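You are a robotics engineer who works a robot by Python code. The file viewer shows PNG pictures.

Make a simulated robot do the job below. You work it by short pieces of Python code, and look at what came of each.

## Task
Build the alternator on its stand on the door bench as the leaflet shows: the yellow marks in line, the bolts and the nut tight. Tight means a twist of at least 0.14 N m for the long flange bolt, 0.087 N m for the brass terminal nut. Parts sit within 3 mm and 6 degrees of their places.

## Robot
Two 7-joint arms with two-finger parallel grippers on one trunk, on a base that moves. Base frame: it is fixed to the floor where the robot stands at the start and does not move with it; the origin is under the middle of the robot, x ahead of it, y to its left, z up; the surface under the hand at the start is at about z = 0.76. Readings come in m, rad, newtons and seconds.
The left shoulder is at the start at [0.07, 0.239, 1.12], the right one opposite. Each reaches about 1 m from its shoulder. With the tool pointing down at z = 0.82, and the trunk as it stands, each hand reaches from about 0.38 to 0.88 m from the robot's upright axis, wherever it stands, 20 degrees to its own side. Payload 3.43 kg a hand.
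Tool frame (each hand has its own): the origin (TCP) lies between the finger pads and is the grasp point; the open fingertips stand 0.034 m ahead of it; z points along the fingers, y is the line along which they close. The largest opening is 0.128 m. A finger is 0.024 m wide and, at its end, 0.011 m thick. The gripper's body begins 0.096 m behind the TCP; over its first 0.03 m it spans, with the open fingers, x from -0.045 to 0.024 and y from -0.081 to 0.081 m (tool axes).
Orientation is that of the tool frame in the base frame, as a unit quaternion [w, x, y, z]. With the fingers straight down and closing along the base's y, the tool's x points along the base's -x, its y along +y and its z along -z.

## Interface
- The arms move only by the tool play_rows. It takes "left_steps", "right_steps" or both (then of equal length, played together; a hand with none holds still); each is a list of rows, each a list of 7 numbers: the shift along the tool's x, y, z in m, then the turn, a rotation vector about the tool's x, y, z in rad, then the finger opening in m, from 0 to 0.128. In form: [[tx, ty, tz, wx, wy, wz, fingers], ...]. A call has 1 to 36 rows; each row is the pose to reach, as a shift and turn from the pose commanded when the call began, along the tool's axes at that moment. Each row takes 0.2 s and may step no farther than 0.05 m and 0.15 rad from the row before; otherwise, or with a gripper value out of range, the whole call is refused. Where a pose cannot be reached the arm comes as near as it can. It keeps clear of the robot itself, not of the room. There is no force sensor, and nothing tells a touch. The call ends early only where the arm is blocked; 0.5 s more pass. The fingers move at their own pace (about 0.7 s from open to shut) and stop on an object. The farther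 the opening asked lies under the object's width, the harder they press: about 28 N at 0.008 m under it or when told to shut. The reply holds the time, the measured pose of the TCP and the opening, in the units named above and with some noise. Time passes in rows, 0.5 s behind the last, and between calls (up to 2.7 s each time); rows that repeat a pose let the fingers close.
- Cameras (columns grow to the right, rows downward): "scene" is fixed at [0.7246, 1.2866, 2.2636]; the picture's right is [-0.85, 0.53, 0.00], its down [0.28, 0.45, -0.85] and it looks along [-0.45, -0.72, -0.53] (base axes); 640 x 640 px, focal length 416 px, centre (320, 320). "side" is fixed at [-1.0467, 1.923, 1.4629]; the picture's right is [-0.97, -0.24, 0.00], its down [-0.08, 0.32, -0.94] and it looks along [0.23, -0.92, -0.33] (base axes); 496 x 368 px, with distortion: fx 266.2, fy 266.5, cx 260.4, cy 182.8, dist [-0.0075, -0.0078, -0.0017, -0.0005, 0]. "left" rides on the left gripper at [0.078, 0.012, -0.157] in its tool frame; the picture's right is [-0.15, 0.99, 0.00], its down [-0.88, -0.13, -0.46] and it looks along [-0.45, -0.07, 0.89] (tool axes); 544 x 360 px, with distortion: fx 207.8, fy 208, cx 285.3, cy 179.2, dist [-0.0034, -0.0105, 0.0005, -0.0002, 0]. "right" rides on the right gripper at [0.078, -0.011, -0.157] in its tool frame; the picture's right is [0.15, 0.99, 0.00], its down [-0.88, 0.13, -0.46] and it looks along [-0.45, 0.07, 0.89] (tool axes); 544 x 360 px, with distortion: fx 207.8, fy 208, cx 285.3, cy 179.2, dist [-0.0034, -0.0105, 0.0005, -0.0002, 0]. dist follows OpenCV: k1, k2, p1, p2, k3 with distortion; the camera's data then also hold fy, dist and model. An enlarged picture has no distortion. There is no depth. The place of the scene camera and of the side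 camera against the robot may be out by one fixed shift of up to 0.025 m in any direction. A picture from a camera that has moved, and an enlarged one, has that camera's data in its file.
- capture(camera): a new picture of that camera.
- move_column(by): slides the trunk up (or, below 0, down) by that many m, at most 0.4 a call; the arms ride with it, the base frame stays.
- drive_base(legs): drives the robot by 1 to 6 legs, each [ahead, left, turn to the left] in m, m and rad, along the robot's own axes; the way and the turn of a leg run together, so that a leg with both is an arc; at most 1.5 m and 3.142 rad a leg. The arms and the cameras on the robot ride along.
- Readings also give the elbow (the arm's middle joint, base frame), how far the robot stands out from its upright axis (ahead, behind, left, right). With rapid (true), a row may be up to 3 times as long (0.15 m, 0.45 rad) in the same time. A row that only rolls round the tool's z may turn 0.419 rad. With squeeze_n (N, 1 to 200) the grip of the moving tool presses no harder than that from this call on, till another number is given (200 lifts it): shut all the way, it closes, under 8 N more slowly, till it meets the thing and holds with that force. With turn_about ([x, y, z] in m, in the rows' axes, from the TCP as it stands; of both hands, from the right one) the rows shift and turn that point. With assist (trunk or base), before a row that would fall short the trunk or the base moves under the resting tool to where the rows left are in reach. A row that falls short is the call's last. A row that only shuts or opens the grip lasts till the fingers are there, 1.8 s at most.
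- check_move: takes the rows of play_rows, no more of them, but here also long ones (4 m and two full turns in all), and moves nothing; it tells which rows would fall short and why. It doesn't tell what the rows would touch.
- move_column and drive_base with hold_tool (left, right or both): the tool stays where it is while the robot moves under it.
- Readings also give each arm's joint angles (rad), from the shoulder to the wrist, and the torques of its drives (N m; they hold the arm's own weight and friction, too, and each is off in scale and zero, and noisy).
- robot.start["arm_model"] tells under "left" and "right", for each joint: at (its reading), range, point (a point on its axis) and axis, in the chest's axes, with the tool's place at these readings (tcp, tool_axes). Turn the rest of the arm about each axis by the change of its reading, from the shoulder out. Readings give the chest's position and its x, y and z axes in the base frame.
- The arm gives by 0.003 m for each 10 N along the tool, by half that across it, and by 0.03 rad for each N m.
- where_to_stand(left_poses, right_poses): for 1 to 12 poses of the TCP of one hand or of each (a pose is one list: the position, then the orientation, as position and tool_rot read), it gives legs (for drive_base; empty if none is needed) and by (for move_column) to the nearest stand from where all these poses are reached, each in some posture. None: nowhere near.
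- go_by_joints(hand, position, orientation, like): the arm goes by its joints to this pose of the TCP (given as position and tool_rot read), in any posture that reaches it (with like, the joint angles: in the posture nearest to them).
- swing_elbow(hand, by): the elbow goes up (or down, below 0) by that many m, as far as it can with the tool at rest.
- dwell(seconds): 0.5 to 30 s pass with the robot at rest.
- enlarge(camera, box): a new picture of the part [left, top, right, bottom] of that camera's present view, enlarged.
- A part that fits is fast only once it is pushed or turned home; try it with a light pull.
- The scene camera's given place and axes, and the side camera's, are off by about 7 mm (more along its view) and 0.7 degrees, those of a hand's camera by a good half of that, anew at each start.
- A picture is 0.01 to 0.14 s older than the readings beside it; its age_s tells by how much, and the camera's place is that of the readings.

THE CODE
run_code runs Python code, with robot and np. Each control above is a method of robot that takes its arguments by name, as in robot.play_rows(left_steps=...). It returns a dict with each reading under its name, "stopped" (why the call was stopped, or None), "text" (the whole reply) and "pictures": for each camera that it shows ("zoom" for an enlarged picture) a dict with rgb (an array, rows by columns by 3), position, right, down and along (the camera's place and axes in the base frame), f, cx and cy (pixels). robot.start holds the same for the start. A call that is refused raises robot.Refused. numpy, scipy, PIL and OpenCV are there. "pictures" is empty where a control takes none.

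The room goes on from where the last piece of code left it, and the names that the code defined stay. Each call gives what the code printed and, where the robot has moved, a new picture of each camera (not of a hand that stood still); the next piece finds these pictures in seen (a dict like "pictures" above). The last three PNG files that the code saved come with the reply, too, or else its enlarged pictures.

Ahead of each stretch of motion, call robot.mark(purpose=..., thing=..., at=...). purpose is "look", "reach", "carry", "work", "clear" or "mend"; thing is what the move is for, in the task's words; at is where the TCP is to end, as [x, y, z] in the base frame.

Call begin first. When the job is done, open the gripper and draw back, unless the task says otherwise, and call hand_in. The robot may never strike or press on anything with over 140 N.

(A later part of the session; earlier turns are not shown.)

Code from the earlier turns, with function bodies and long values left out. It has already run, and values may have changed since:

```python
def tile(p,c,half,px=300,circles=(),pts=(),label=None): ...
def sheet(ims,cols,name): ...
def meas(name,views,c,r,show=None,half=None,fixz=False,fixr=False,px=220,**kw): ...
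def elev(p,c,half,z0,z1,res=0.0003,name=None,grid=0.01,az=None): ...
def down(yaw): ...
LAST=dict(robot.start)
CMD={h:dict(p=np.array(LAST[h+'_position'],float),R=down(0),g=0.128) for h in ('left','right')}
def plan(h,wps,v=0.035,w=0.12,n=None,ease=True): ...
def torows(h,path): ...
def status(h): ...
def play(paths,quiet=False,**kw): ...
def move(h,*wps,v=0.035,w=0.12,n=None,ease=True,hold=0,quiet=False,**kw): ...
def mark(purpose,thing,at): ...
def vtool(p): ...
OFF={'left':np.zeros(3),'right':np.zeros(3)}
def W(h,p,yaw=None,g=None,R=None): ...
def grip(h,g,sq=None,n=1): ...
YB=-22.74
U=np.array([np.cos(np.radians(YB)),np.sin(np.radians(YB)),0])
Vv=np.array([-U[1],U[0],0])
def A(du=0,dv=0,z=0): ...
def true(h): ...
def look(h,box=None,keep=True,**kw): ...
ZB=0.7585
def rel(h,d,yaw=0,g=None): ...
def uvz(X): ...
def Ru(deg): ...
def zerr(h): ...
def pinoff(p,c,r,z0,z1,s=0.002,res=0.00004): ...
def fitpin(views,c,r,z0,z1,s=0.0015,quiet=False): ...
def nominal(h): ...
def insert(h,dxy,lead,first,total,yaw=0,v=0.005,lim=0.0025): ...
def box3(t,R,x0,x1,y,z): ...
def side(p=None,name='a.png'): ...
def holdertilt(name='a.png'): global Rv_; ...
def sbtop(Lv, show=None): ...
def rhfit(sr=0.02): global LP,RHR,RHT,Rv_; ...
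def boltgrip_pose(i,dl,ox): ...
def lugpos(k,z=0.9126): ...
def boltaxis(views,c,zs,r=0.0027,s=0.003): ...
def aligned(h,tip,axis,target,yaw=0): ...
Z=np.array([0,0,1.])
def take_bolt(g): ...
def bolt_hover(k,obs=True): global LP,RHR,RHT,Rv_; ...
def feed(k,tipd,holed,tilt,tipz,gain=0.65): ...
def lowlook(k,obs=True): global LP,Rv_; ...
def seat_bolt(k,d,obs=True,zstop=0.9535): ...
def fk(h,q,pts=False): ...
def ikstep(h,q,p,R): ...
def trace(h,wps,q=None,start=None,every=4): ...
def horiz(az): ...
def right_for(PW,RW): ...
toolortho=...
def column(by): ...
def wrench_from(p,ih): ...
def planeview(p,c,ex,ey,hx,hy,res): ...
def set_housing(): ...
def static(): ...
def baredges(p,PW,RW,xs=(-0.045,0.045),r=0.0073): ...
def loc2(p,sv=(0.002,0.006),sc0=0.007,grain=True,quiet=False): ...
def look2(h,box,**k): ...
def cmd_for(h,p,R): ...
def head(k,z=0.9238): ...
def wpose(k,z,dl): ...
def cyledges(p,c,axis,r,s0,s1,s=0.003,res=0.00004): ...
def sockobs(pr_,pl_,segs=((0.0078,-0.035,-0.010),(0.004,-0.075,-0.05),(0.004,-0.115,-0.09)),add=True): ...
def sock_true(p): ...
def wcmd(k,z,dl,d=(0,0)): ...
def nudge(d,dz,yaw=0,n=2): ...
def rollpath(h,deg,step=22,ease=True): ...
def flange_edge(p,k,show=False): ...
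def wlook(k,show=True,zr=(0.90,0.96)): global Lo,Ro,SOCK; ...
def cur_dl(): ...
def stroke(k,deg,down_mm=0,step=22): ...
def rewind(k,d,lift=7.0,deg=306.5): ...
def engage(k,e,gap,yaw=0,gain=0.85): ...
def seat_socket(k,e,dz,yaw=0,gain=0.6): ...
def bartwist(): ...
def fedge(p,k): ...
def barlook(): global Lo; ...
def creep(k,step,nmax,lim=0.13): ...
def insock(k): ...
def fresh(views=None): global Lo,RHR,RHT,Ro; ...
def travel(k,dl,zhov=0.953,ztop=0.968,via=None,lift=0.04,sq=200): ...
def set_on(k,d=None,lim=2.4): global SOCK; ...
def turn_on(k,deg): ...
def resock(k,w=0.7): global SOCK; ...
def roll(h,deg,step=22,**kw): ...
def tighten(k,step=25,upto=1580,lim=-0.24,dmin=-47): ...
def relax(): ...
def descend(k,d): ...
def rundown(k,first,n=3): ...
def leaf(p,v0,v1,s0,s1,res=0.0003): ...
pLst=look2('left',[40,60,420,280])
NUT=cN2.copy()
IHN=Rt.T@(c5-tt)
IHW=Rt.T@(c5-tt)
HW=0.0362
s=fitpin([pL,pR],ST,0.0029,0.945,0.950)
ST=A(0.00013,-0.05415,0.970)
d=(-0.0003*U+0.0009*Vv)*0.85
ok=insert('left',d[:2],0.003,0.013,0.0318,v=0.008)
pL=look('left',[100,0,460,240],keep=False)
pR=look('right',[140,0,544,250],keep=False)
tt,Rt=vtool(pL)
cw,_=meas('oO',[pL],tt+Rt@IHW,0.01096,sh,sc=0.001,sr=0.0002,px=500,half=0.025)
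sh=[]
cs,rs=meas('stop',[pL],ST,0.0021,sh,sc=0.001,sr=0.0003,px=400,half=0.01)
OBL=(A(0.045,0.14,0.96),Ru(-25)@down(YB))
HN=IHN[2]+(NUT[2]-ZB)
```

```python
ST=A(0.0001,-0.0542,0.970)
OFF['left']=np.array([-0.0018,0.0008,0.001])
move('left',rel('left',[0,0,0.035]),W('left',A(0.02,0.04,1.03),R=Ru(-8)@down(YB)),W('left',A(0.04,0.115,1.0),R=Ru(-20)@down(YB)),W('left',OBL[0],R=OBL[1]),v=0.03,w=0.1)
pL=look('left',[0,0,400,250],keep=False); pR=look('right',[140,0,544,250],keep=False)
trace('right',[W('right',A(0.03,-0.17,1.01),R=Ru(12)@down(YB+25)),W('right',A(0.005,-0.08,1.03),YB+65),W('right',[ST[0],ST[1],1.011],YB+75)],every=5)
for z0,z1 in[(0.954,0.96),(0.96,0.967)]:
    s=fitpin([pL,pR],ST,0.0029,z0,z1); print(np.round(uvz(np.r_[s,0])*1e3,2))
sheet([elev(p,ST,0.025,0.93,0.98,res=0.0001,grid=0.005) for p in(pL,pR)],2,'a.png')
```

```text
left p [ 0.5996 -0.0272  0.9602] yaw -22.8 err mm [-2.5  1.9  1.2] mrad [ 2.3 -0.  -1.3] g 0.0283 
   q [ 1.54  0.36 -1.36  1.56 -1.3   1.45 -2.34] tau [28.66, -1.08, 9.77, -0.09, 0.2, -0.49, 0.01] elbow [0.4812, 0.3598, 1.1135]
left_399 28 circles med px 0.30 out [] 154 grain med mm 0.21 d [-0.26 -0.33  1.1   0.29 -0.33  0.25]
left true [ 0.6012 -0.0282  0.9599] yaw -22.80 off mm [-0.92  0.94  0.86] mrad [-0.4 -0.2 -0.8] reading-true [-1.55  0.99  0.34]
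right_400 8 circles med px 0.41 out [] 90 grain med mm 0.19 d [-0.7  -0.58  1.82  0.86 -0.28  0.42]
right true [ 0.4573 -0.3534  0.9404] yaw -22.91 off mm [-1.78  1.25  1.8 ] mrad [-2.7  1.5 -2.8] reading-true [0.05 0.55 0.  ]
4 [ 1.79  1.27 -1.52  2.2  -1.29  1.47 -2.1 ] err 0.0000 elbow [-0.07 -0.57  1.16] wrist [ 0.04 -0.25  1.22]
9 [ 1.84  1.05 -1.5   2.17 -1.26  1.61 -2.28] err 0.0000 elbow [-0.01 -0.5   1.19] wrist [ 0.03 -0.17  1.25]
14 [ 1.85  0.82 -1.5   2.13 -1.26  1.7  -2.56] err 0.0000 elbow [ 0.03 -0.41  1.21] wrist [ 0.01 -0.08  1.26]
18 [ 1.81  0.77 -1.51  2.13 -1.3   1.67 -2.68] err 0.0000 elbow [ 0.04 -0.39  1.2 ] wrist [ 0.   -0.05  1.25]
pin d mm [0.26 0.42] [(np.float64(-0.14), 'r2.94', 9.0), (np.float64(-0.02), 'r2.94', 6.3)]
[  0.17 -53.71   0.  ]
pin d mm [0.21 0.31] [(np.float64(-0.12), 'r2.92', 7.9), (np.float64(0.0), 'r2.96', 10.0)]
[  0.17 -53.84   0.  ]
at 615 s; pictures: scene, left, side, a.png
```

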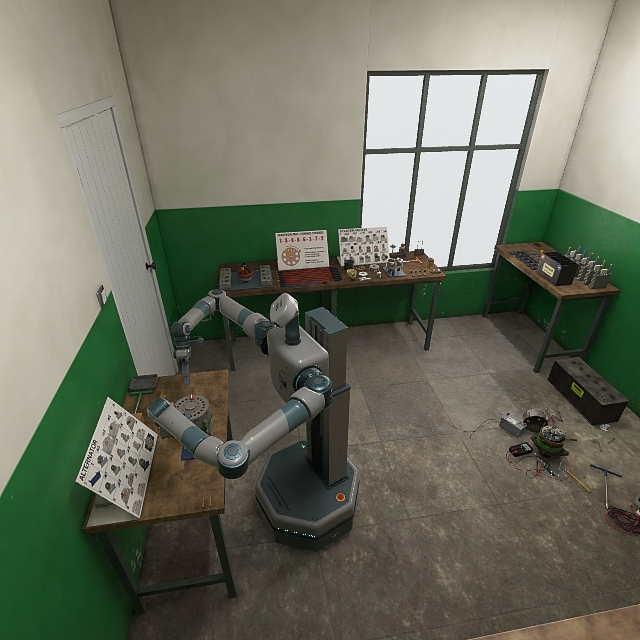

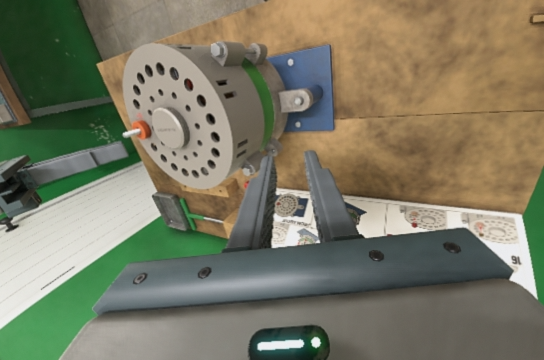

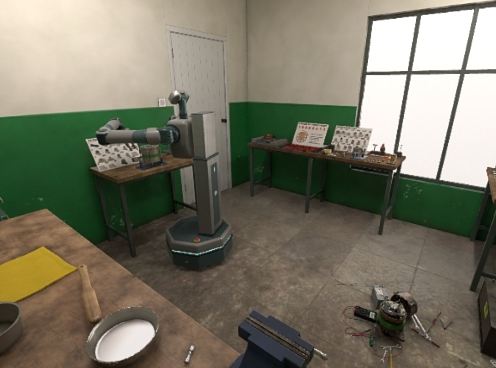

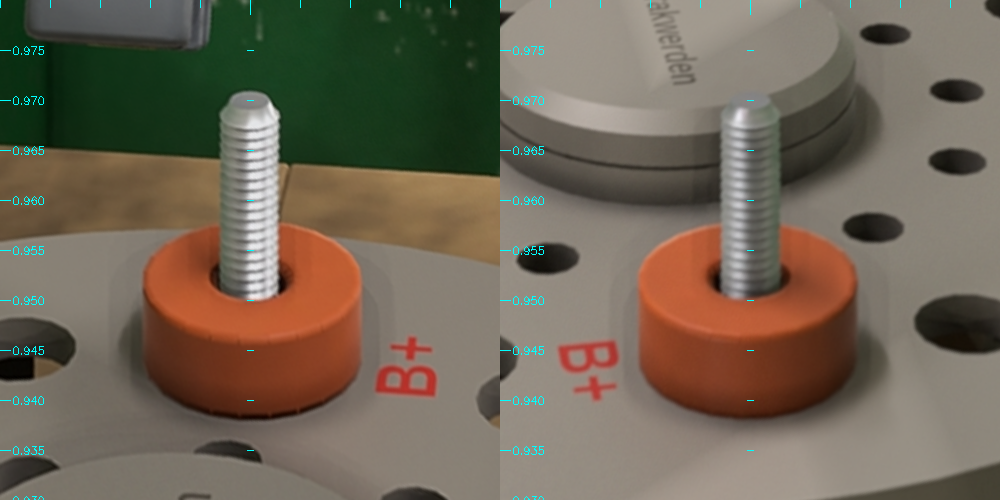

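```python
Y0=YB+82
OFF['right']=np.array([-0.0016,0.0008,0.0015])
pr=plan('right',[W('right',A(0.03,-0.175,1.005),R=Ru(13)@down(YB+25)),W('right',A(0.005,-0.08,1.027),YB+72),W('right',[ST[0],ST[1],0.9745+HN],Y0)],v=0.028,w=0.12)
print(robot.check_move(right_steps=torows('right',pr))['text'][:300])
mark('carry','brass terminal nut',[ST[0],ST[1],0.9745+HN])
r=play({'right':pr})
pR=look('right',[100,0,460,240],keep=False); pL=look('left',[0,0,400,250],keep=False)
def nutpos(pR,sh=None):
    tt,Rt=vtool(pR); cw,_=meas('nI',[pR],tt+Rt@IHN,0.00304,sh,sc=0.0007,sr=0.0002,px=500,half=0.0125)
    print('in hand',np.round(Rt.T@(cw-tt)*1e3,2), 'nut top - stud (u,v) mm',np.round((uvz(cw)-uvz(ST))[:2]*1e3,2),'z %.4f'%cw[2]); return cw
sh=[]; cw=nutpos(pR,sh)
sh.append(elev(pL,ST,0.0125,0.96,0.985,res=0.00005,grid=0.005)); sh.append(elev(pR,ST,0.0125,0.945,0.97,res=0.00005,grid=0.005)); sheet(sh,3,'a.png')
```

```text
every row is in reach
right p [ 0.4838 -0.189   1.0112] yaw 59.0 err mm [-1.6  1.9  2.5] mrad [-0.2  4.5 -4.9] g 0.0092 
   q [ 1.83  0.76 -1.51  2.14 -1.28  1.67 -2.78] tau [19.26, -1.28, 7.38, -3.23, -0.22, -0.12, 0.1] elbow [0.3911, -0.5112, 1.2059]
right_401 13 circles med px 0.25 out [] 101 grain med mm 0.19 d [-1.92  0.85  1.55 -0.57  0.33  0.04]
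right true [ 0.4843 -0.1905  1.0113] yaw 59.06 off mm [-1.12  0.33  2.59] mrad [-0.4  3.4 -3.5] reading-true [-0.47  1.55 -0.07]
left_402 28 circles med px 0.29 out [] 144 grain med mm 0.22 d [ 0.06 -0.19  1.02  0.37 -0.36  0.31]
left true [ 0.6011 -0.0279  0.96  ] yaw -22.81 off mm [-0.93  1.28  1.04] mrad [ 0.3 -1.3 -0.7] reading-true [-1.54  1.05  0.36]
nI         [ 0.484  -0.1906  0.9823] r=3.18 (0.00 0.00 r3.18 f0.8)
in hand [ 0.12  0.16 29.01] nut top - stud (u,v) mm [ 0.36 -0.39] z 0.9823
at 619 s; pictures: scene, right, side, a.png
```

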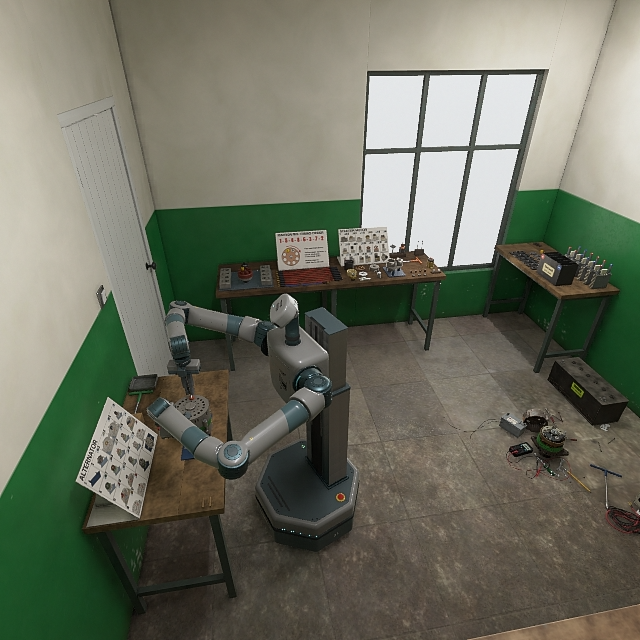

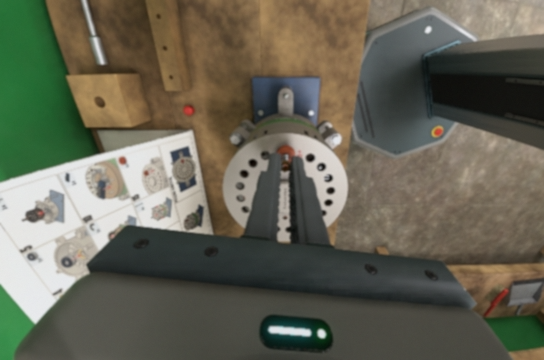

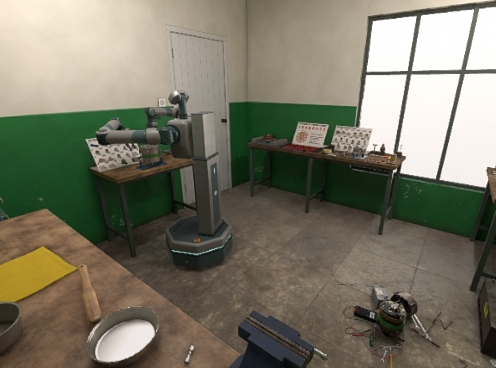

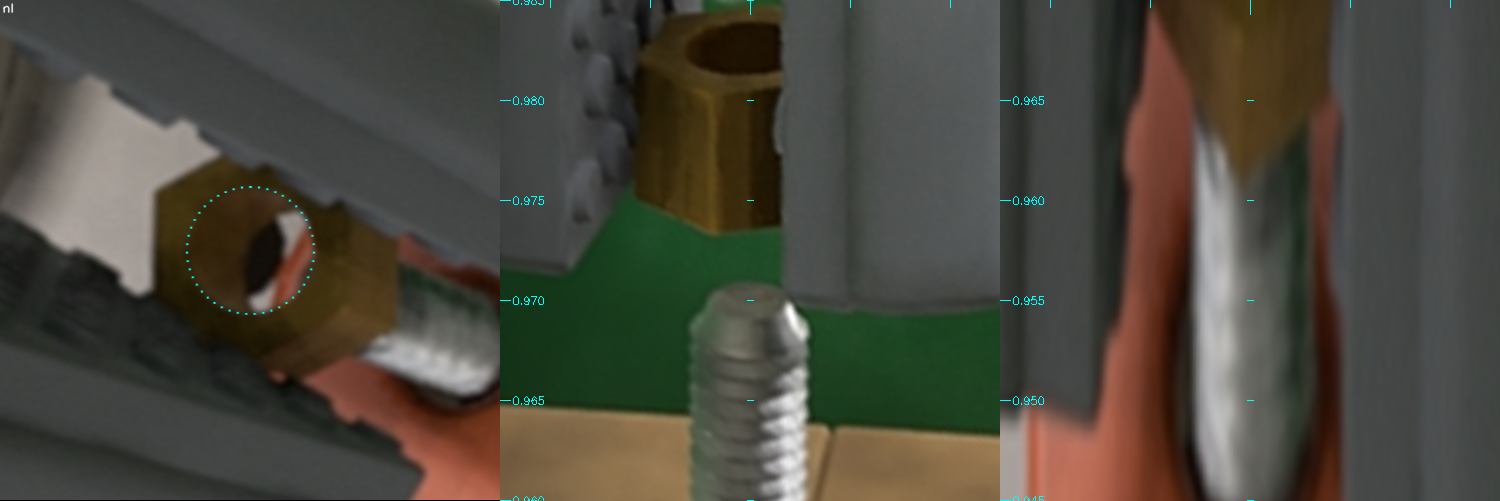

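```python
d=(-0.00025*U+0.0003*Vv)
mark('carry','brass terminal nut',[ST[0],ST[1],0.9665+HN])
z0=zerr('right')
move('right',rel('right',[d[0],d[1],-0.003]),rel('right',[d[0],d[1],-0.009]),v=0.003,quiet=True); print('lag',(zerr('right')-z0)*1e3); status('right')
pR=look('right',[100,0,460,240],keep=False); pL=look('left',[0,0,400,250],keep=False)
sh=[]; cw=nutpos(pR,sh)
sh.append(elev(pL,ST,0.0125,0.955,0.98,res=0.00005,grid=0.005)); sheet(sh,3,'a.png')
```

```text
lag -0.9000000000000119
right p [ 0.4826 -0.1888  1.0013] yaw 59.0 err mm [-2.7  1.7  1.6] mrad [-0.2  4.5 -4.9] g 0.0092 
   q [ 1.81  0.76 -1.51  2.15 -1.3   1.66 -2.77] tau [19.32, -0.06, 7.12, -2.73, -0.21, -0.1, 0.08] elbow [0.3907, -0.5087, 1.1992]
right_403 13 circles med px 0.26 out [] 93 grain med mm 0.18 d [-0.97  0.68  1.18  0.29  0.32 -1.33]
right true [ 0.484  -0.1891  1.0018] yaw 59.05 off mm [-1.27  1.37  2.16] mrad [-0.7  4.3 -3.6] reading-true [-1.41  0.34 -0.55]
left_404 28 circles med px 0.28 out [] 143 grain med mm 0.22 d [ 0.04 -0.2   1.01  0.25 -0.35  0.32]
left true [ 0.6013 -0.0279  0.9599] yaw -22.79 off mm [-0.81  1.19  0.87] mrad [ 0.3 -0.9 -0.5] reading-true [-1.56  1.04  0.33]
nI         [ 0.4836 -0.189   0.9728] r=3.02 (-0.00 -0.00 r3.02 f0.7)
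in hand [ 0.03  0.37 29.01] nut top - stud (u,v) mm [-0.64  0.91] z 0.9728
at 620 s; pictures: scene, right, side, a.png
```

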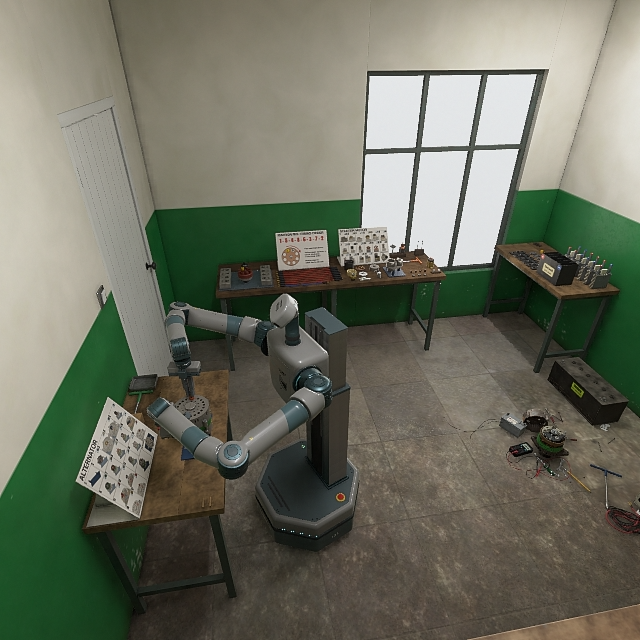

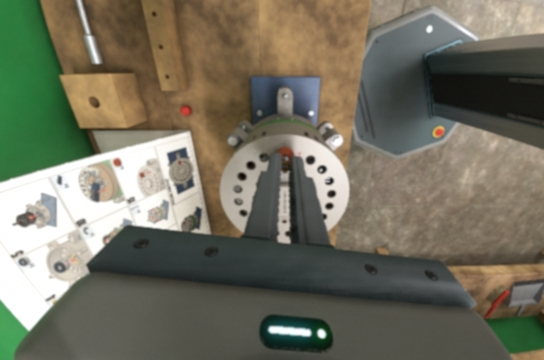

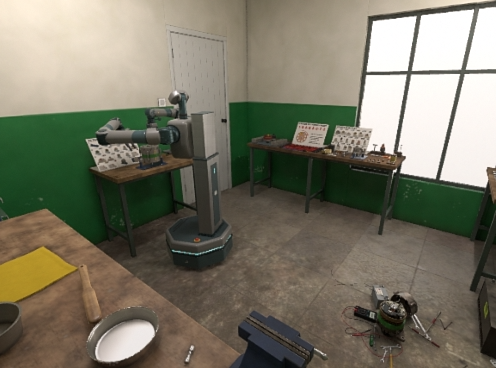

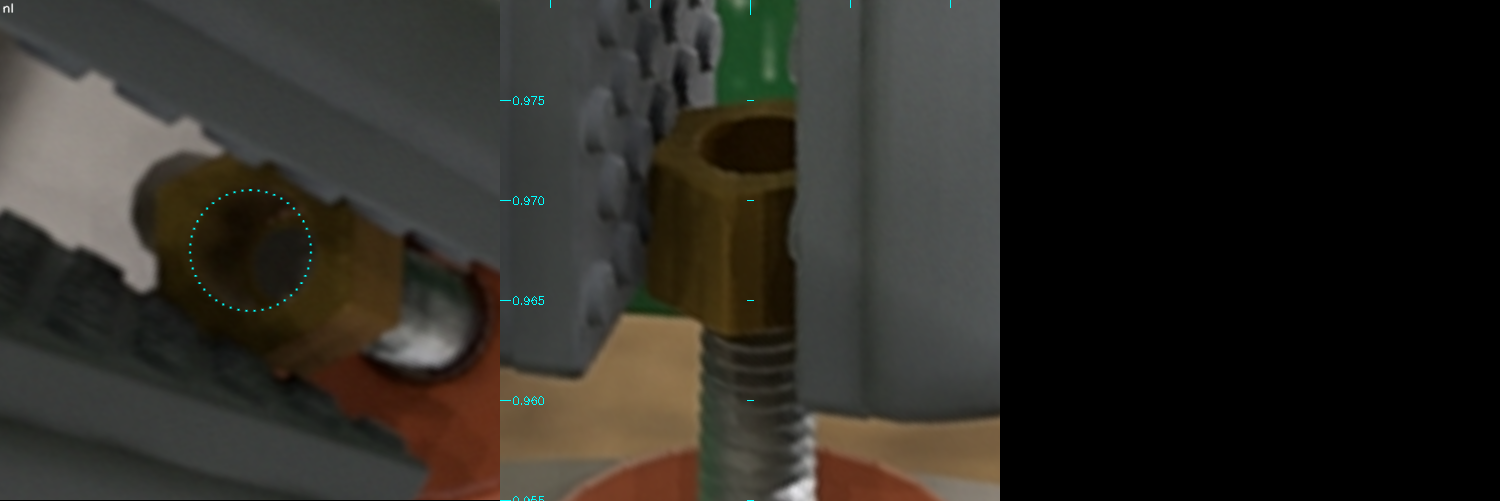

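```python
d=(0.0004*U-0.00055*Vv)
mark('carry','brass terminal nut',[ST[0],ST[1],0.9605+HN])
z0=zerr('right')
move('right',rel('right',[d[0],d[1],-0.002]),rel('right',[d[0],d[1],-0.0055]),v=0.003,quiet=True); print('lag',(zerr('right')-z0)*1e3); status('right')
pR=look('right',[100,0,460,240],keep=False); pL=look('left',[0,0,400,250],keep=False)
sh=[]; cw=nutpos(pR,sh)
sh.append(elev(pL,ST,0.0125,0.95,0.975,res=0.00005,grid=0.005)); sheet(sh,2,'a.png')
```

```text
lag 1.0000000000000009
right p [ 0.4847 -0.1878  0.9968] yaw 59.0 err mm [-0.7  3.4  2.6] mrad [-0.2  4.5 -4.9] g 0.0092 
   q [ 1.8   0.76 -1.52  2.15 -1.31  1.66 -2.77] tau [19.37, -0.06, 6.62, -2.93, -0.2, -0.04, 0.12] elbow [0.3931, -0.5107, 1.1975]
right_405 12 circles med px 0.18 out [] 95 grain med mm 0.20 d [-0.32  1.3  -0.04 -0.97 -0.93  0.53]
right true [ 0.4846 -0.1895  0.9968] yaw 59.08 off mm [-0.78  1.68  2.59] mrad [-0.3  3.6 -3.1] reading-true [0.05 1.69 0.03]
left_406 28 circles med px 0.28 out [] 147 grain med mm 0.22 d [ 0.05 -0.16  0.98  0.34 -0.39  0.27]
left true [ 0.6012 -0.0279  0.96  ] yaw -22.80 off mm [-0.89  1.27  0.97] mrad [ 0.2 -1.1 -0.6] reading-true [-1.48  1.06  0.33]
nI         [ 0.4841 -0.1898  0.9678] r=3.06 (0.00 -0.00 r3.06 f0.8)
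in hand [ 0.46  0.22 29.01] nut top - stud (u,v) mm [0.19 0.4 ] z 0.9678
at 621 s; pictures: scene, right, side, a.png
```

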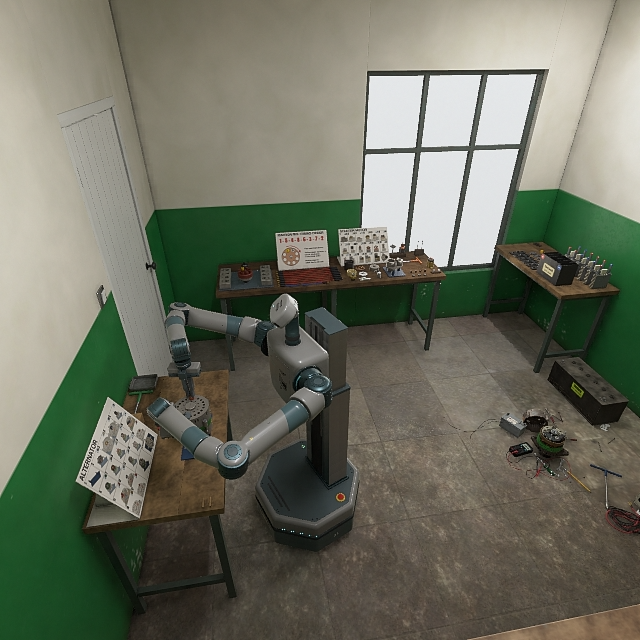

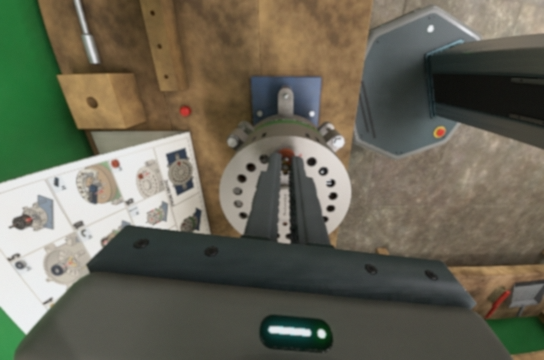

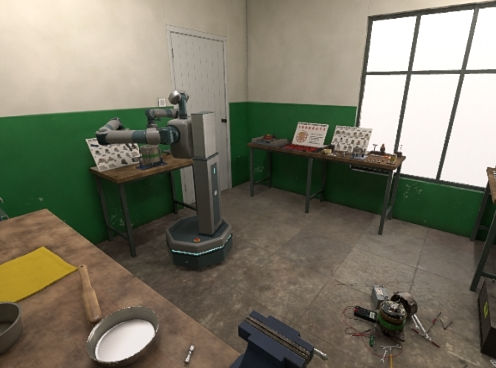

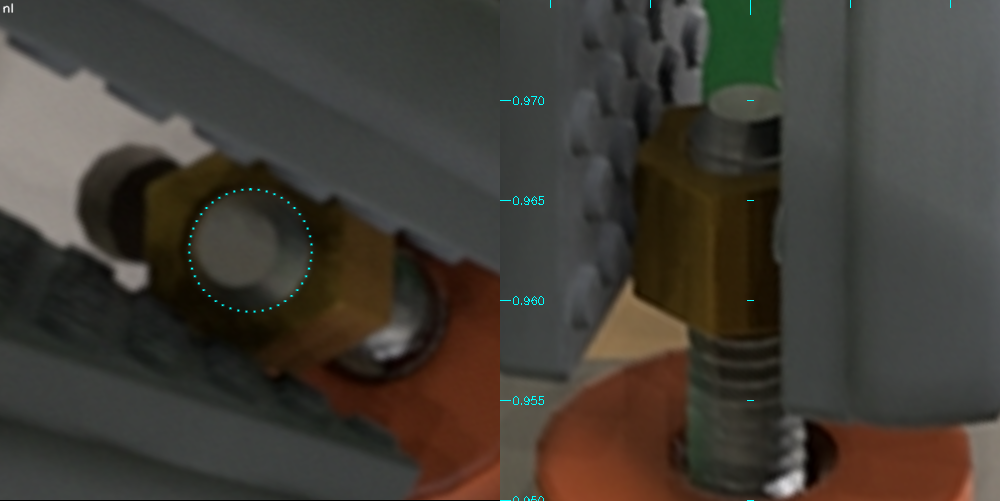

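```python
d=(-0.0001*U-0.0002*Vv)
mark('carry','brass terminal nut',[ST[0],ST[1],0.955+HN])
z0=zerr('right')
move('right',rel('right',[d[0],d[1],-0.0065]),v=0.003,quiet=True); print('lag',(zerr('right')-z0)*1e3); status('right')
pR=look('right',[100,0,460,240],keep=False); pL=look('left',[0,0,400,250],keep=False)
sh=[]; cw=nutpos(pR,sh)
sh.append(elev(pL,ST,0.0125,0.947,0.972,res=0.00005,grid=0.005)); sheet(sh,2,'a.png')
```

```text
lag -1.1102230246251565e-13
right p [ 0.483  -0.1873  0.9903] yaw 58.9 err mm [-2.3  4.   2.6] mrad [ 0.   0.  -5.9] g 0.0092 
   q [ 1.79  0.77 -1.52  2.16 -1.32  1.65 -2.77] tau [18.38, 0.34, 6.36, -2.32, -0.36, -0.14, 0.08] elbow [0.388, -0.5128, 1.1934]
right_407 13 circles med px 0.22 out [] 87 grain med mm 0.20 d [-1.02  0.42  0.98 -0.3  -0.73 -0.98]
right true [ 0.484  -0.1899  0.9914] yaw 59.05 off mm [-1.28  1.38  3.73] mrad [-1.   1.5 -3.6] reading-true [-0.99  2.63 -1.11]
left_408 29 circles med px 0.27 out [] 136 grain med mm 0.21 d [ 0.47 -0.94  1.58  0.67 -0.41  0.97]
left true [ 0.6008 -0.0279  0.9603] yaw -22.82 off mm [-1.23  1.23  1.29] mrad [ 0.3 -1.6 -0.7] reading-true [-1.64  1.1   0.41]
nI         [ 0.4844 -0.1903  0.9624] r=3.06 (-0.00 -0.00 r3.06 f0.4)
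in hand [ 0.07 -0.53 29.01] nut top - stud (u,v) mm [0.61 0.02] z 0.9624
at 622 s; pictures: scene, right, side, a.png
```

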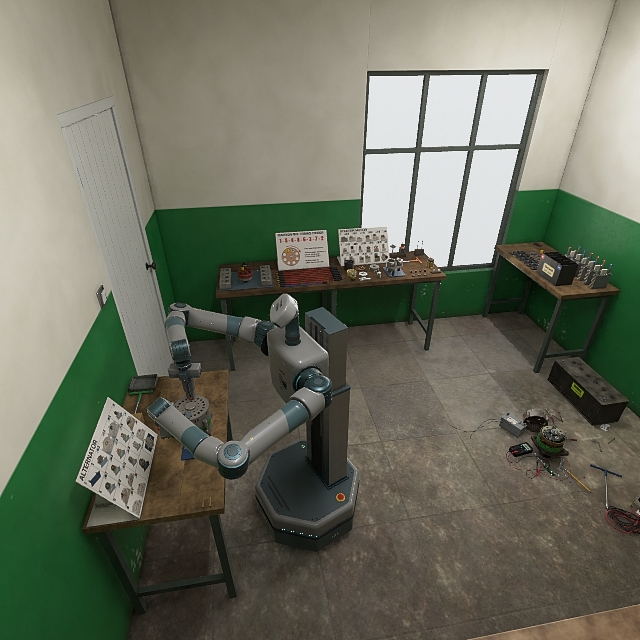

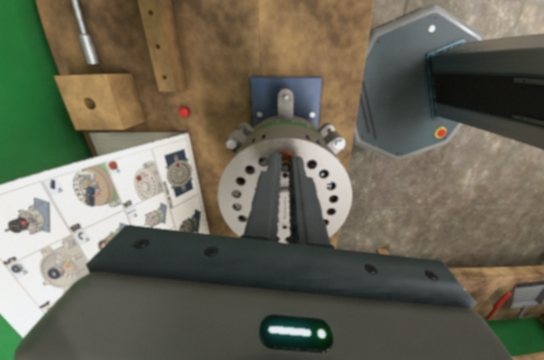

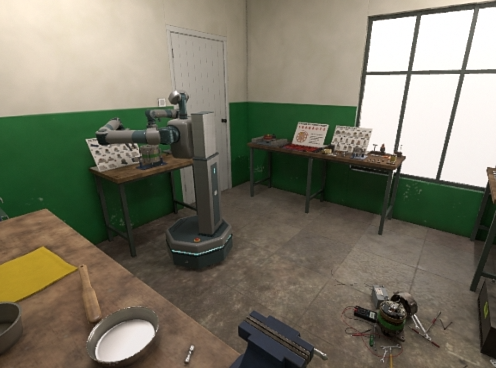

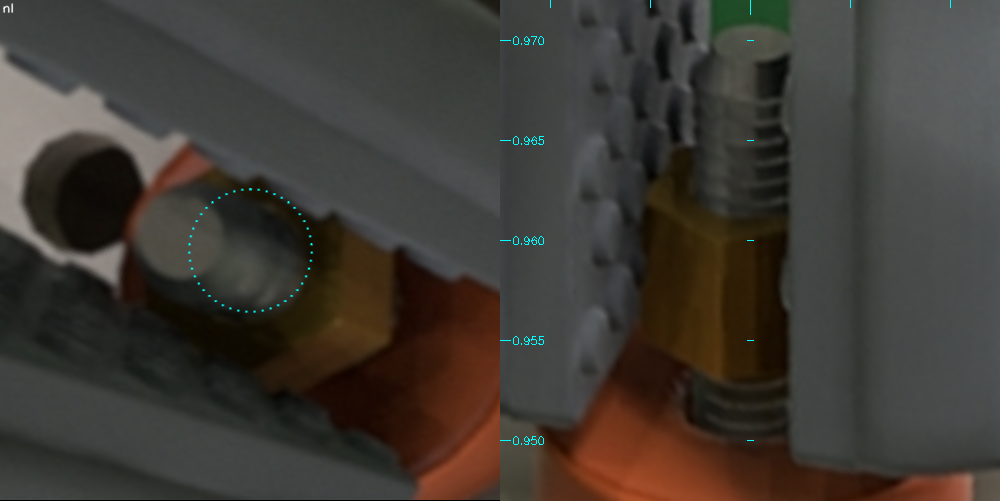

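```python
print(robot.check_move(right_steps=[[0,0,0,0,0,float(np.radians(a)),0] for a in range(20,301,20)])['text'][:300])
def nutz(pL,half=0.0125): return elev(pL,ST,half,0.947,0.972,res=0.00005,grid=0.005)
E0=nutz(pL)
mark('work','brass terminal nut',true('right')-0.0008*Z)
r=roll('right',-300,step=20); print(r['stopped']); status('right')
pR=look2('right',[100,0,460,240],keep=False) if False else look('right',[100,0,460,240],keep=False); pL=look('left',[0,0,400,250],keep=False)
print('TCP-stud',np.round((uvz(true('right'))-uvz(ST))*1e3,2))
sheet([E0,nutz(pL),tile(pR,np.r_[ST[:2],true('right')[2]-IHN[2]],0.0125,500)],3,'a.png')
```

```text
every row is in reach
None
right p [ 0.4834 -0.1886  0.991 ] yaw 119.3 err mm [-1.9  2.7  3.3] mrad [6.5 3.2 1.2] g 0.0092 
   q [ 2.18  0.71 -2.03  2.16 -1.2   1.3   2.35] tau [19.26, -2.76, 6.25, -3.84, -0.26, 0.19, 0.18] elbow [0.3577, -0.497, 1.3079]
right_409 21 circles med px 0.20 out [] 103 grain med mm 0.21 d [-2.55 -0.26  2.13  0.11 -1.4  -0.42]
right true [ 0.4846 -0.19    0.99  ] yaw 119.44 off mm [-0.69  1.28  2.31] mrad [3.6 1.2 3.2] reading-true [-1.17  1.43  1.  ]
left_410 28 circles med px 0.27 out [] 146 grain med mm 0.21 d [-0.47 -1.64  0.79  0.3  -0.81 -1.17]
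left true [ 0.6012 -0.0277  0.96  ] yaw -22.79 off mm [-0.83  1.47  1.03] mrad [ 0.1 -1.  -0.5] reading-true [-0.14 -0.74  0.37]
TCP-stud [ 0.7   0.35 20.  ]
at 626 s; pictures: scene, right, side, a.png
```

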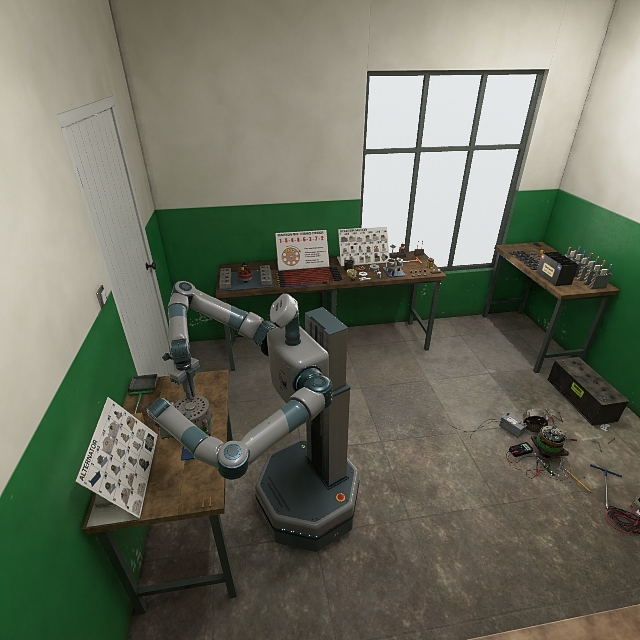

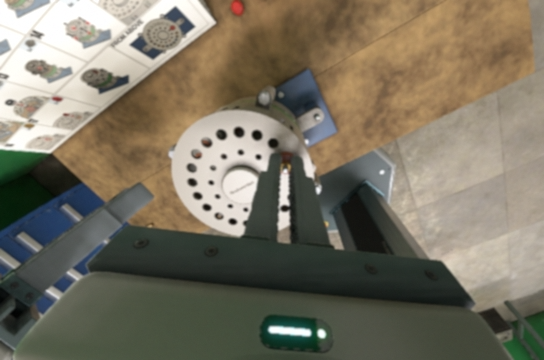

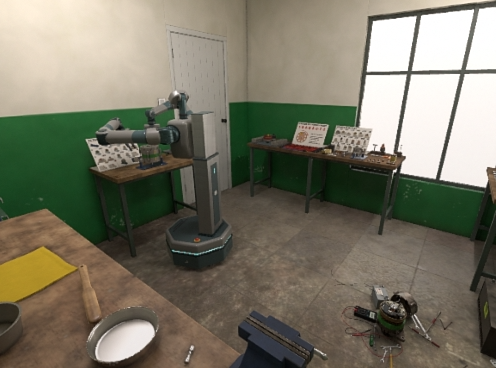

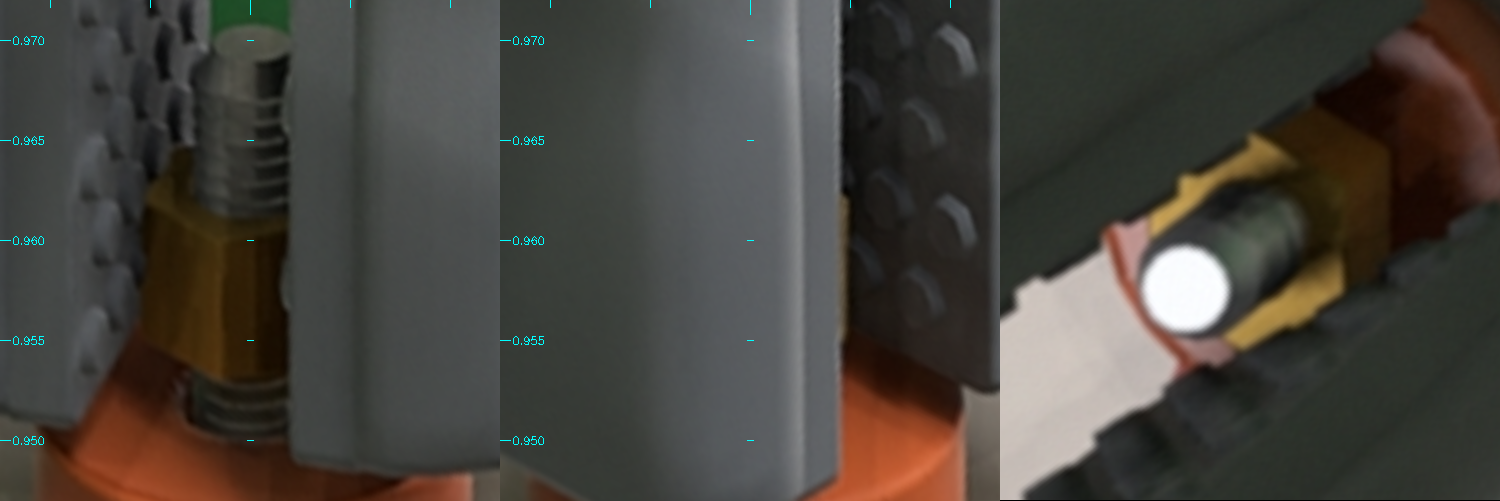

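```python
mark('work','brass terminal nut',true('right')-0.001*Z)
c=CMD['right']
play({'right':[(c['p'],c['R'],0.0175),(c['p']-0.0009*Z-0.0003*U-0.0002*Vv,c['R'],0.0175)]},quiet=True); print(LAST['right_gripper_width'])
r=roll('right',300,step=23); print(r['stopped']); status('right')
pR=look('right',[100,0,460,240],keep=False); pL=look('left',[0,0,400,250],keep=False)
print('TCP-stud',np.round((uvz(true('right'))-uvz(ST))*1e3,2))
tt,Rt=vtool(pR)
E1=nutz(pL); sheet([E0,E1,toolortho(pR,tt[2]-0.9615,(-0.0125,0.0125),(-0.0125,0.0125),res=0.00005,g=0.005)],3,'a.png')
```

```text
0.0172
None
right p [ 0.4842 -0.1884  0.989 ] yaw 59.3 err mm [-0.7  3.   2.2] mrad [0.7 2.7 1.3] g 0.0172 
   q [ 1.79  0.77 -1.53  2.16 -1.33  1.64 -2.77] tau [20.22, -0.98, 7.37, -2.56, 0.0, 0.22, 0.06] elbow [0.3921, -0.515, 1.1972]
right_411 10 circles med px 0.23 out [] 86 grain med mm 0.20 d [-0.69  0.34 -0.42 -1.83 -0.95 -0.87]
right true [ 0.4843 -0.1906  0.9885] yaw 59.32 off mm [-0.62  0.75  1.71] mrad [0.2 1.8 1. ] reading-true [-0.09  2.23  0.5 ]
left_412 29 circles med px 0.27 out [] 145 grain med mm 0.19 d [-0.45 -1.68  0.84  0.24 -0.8  -1.16]
left true [ 0.6012 -0.0279  0.9601] yaw -22.80 off mm [-0.89  1.24  1.05] mrad [ 0.2 -1.3 -0.4] reading-true [-0.17 -0.71  0.35]
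TCP-stud [ 0.68 -0.31 18.5 ]
at 630 s; pictures: scene, right, side, a.png
```

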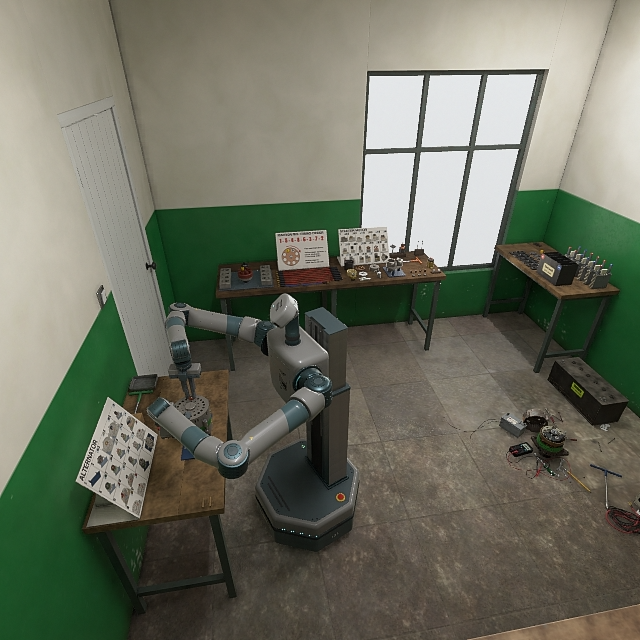

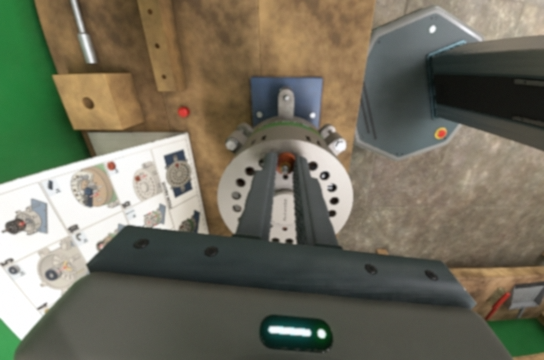

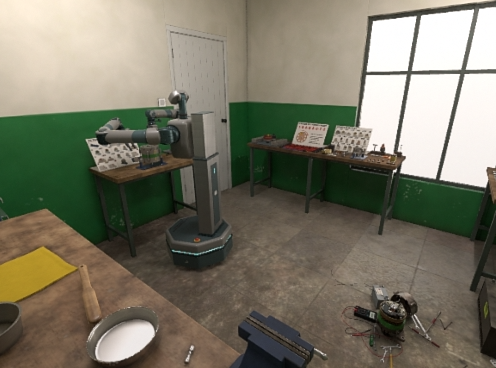

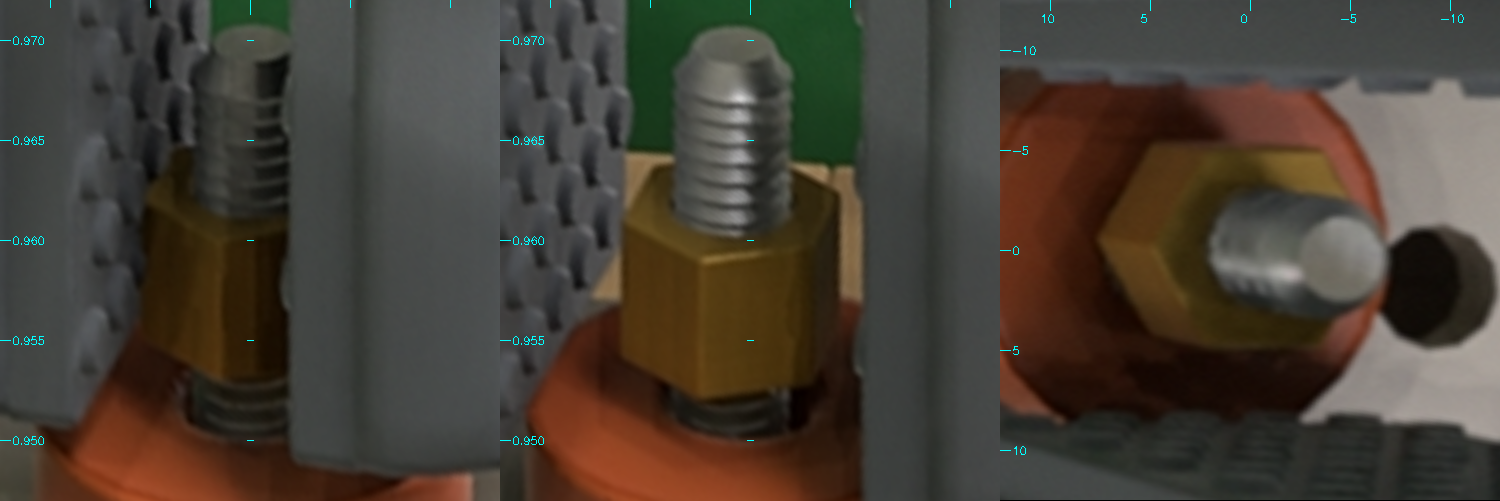

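```python
mark('work','brass terminal nut',true('right'))
Es=[E1]
def nutview():
    global pR,pL
    pR=look('right',[100,0,460,240],keep=False); pL=look('left',[0,0,400,250],keep=False)
    print('TCP-stud',np.round((uvz(true('right'))-uvz(ST))*1e3,2)); tt,Rt=vtool(pR)
    return nutz(pL),toolortho(pR,tt[2]-0.9595,(-0.0125,0.0125),(-0.0125,0.0125),res=0.00005,g=0.005)
for k in range(2):
    grip('right',0)
    if not 0.0085<LAST['right_gripper_width']<0.0099: print('odd grip'); break
    r=roll('right',-300,step=21); print(k,r['stopped'],'g',LAST['right_gripper_width'],'tau7',LAST['right_joint torques'][6],'q7',LAST['right_joint angles'][6])
    grip('right',0.0175)
    r=roll('right',300,step=23)
    a,b=nutview(); Es+=[a]
sheet(Es+[b],4,'a.png')
```

```text
right opening 0.009 t 630.6
0 None g 0.009 tau7 0.08 q7 2.358
right opening 0.0172 t 634.9
right_413 10 circles med px 0.25 out [] 85 grain med mm 0.23 d [-0.69  0.11  0.13 -1.81 -0.92 -0.85]
right true [ 0.4842 -0.1905  0.9885] yaw 59.29 off mm [-0.69  0.83  1.7 ] mrad [0.4 2.4 0.5] reading-true [-0.72  0.75 -0.38]
left_414 29 circles med px 0.26 out [] 135 grain med mm 0.21 d [-0.49 -1.61  0.85  0.17 -0.78 -1.18]
left true [ 0.6011 -0.0279  0.9599] yaw -22.80 off mm [-0.97  1.19  0.89] mrad [ 0.2 -1.  -0.6] reading-true [-0.1  -0.76  0.31]
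TCP-stud [ 0.57 -0.27 18.48]
right opening 0.0095 t 639.0
1 None g 0.0095 tau7 0.17 q7 2.361
right opening 0.0171 t 643.6
right_415 10 circles med px 0.23 out [] 84 grain med mm 0.20 d [-0.72  0.33 -0.73 -1.65 -0.95 -0.85]
right true [ 0.4842 -0.1906  0.9881] yaw 59.26 off mm [-0.73  0.78  1.28] mrad [-0.6  3.8  0. ] reading-true [-0.98 -0.9   0.04]
left_416 29 circles med px 0.26 out [] 150 grain med mm 0.21 d [-0.45 -1.64  0.81  0.22 -0.75 -1.16]
left true [ 0.6011 -0.0279  0.96  ] yaw -22.81 off mm [-1.01  1.19  0.97] mrad [ 0.2 -1.1 -0.7] reading-true [-0.16 -0.77  0.33]
TCP-stud [ 0.56 -0.34 18.06]
at 647 s; pictures: scene, side, a.png
```

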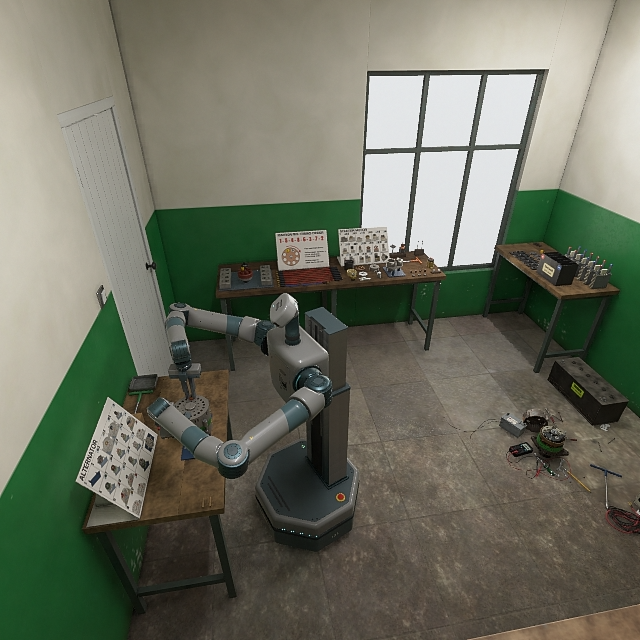

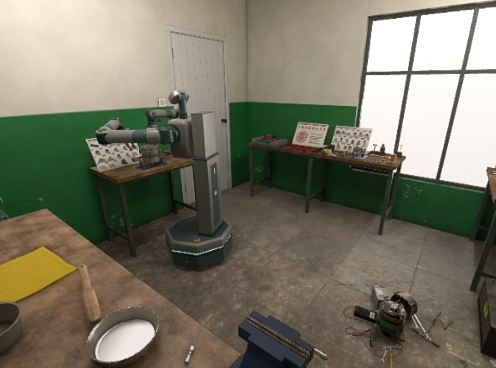

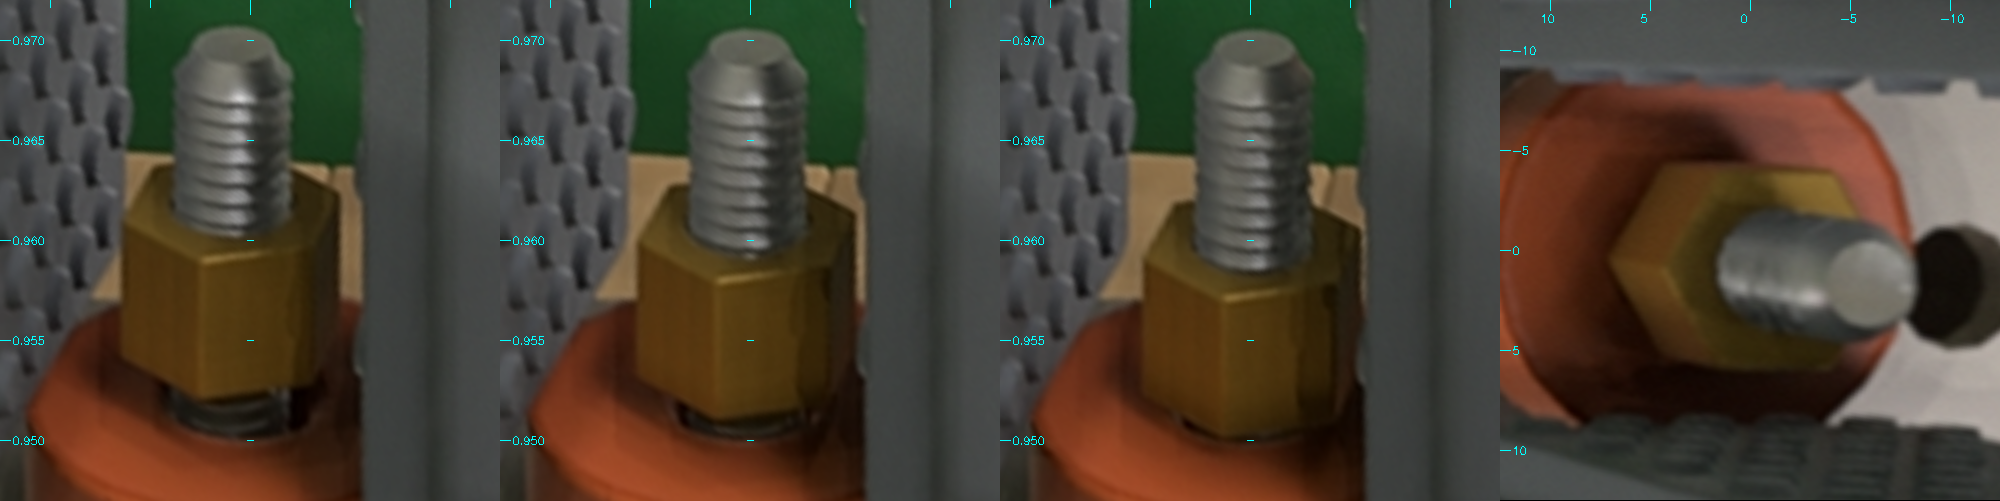

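```python
def studtop(pR,c0=None,sh=None):
    c,_=meas('stop',[pR],ST if c0 is None else c0,0.002,sh,sc=0.0012,sr=0.0001,px=400,half=0.008)
    tt,Rt=vtool(pR); print('stud (u,v)',np.round(uvz(c)[:2]*1e3,2),'in tool',np.round(Rt.T@(c-tt)*1e3,2)); return c
sh=[]; cs=studtop(pR,ST+0.001*Vv,sh)
print(pinoff(pL,ST,0.0029,0.962,0.967))
sh.append(tile(pR,np.r_[ST[:2],0.952],0.016,400,[(np.r_[ST[:2],0.952],0.011)]))
sheet(sh,2,'a.png')
```

```text
stop       [ 0.4838 -0.1893  0.97  ] r=2.03 (0.00 0.00 r2.03 f0.6)
stud (u,v) [ -0.21 -53.53] in tool [-0.92  0.95 18.06]
(array([-0.9639,  0.2663,  0.    ]), np.float64(0.00020000000000000573), np.float64(0.0029400000000000008), np.float64(5.824121451979356))
at 647 s; pictures: a.png
```

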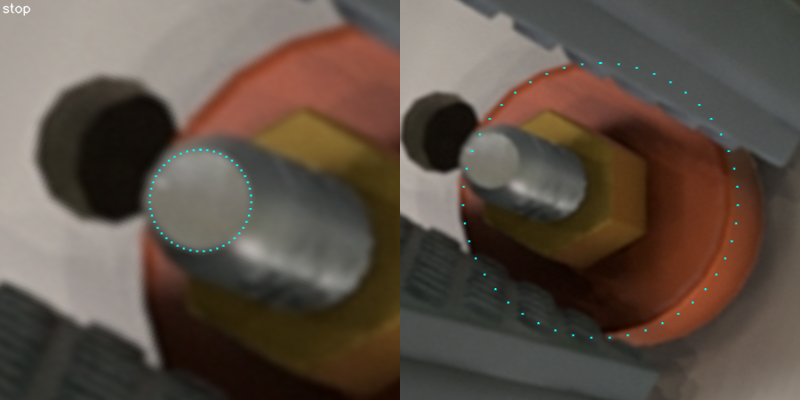

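```python
mark('work','brass terminal nut',true('right'))
c=CMD['right']; play({'right':[(c['p']+0.0005*Vv+0.0002*Z,c['R'],0.014)]},quiet=True)
grip('right',0)
r=roll('right',-300,step=21); print(r['stopped'],'g',LAST['right_gripper_width'],'tau7',LAST['right_joint torques'][6],'q7',LAST['right_joint angles'][6]); status('right')
pR=look('right',[100,0,460,240],keep=False); sh=[]; cs=studtop(pR,None,sh)
tt,Rt=vtool(pR); sh.append(toolortho(pR,tt[2]-0.959,(-0.01,0.01),(-0.01,0.01),res=0.00005,g=0.005)); sheet(sh,2,'a.png')
r=robot.capture(camera='right'); print({k:v for k,v in r.items() if 'torque' in k})
```

```text
right opening 0.0092 t 648.3
None g 0.0092 tau7 0.12 q7 2.365
right p [ 0.4833 -0.1889  0.987 ] yaw 119.2 err mm [-1.8  2.   0. ] mrad [ 2.7  0.7 -0.5] g 0.0092 
   q [ 2.17  0.71 -2.02  2.16 -1.22  1.3   2.37] tau [20.79, -2.95, 7.36, -4.7, -0.21, 0.19, 0.12] elbow [0.3638, -0.4977, 1.3041]
right_417 19 circles med px 0.22 out [] 91 grain med mm 0.22 d [-1.39  0.25  1.72 -0.16 -0.86 -0.72]
right true [ 0.4848 -0.1896  0.9879] yaw 119.20 off mm [-0.3   1.28  0.9 ] mrad [ 1.4 -3.  -1.1] reading-true [-1.5   0.74 -0.89]
stop       [ 0.4847 -0.1895  0.97  ] r=2.08 (-0.00 -0.00 r2.07 f1.0)
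stud (u,v) [  0.76 -53.34] in tool [-0.13  0.07 17.89]
{}
at 652 s; pictures: scene, right, side, a.png
```

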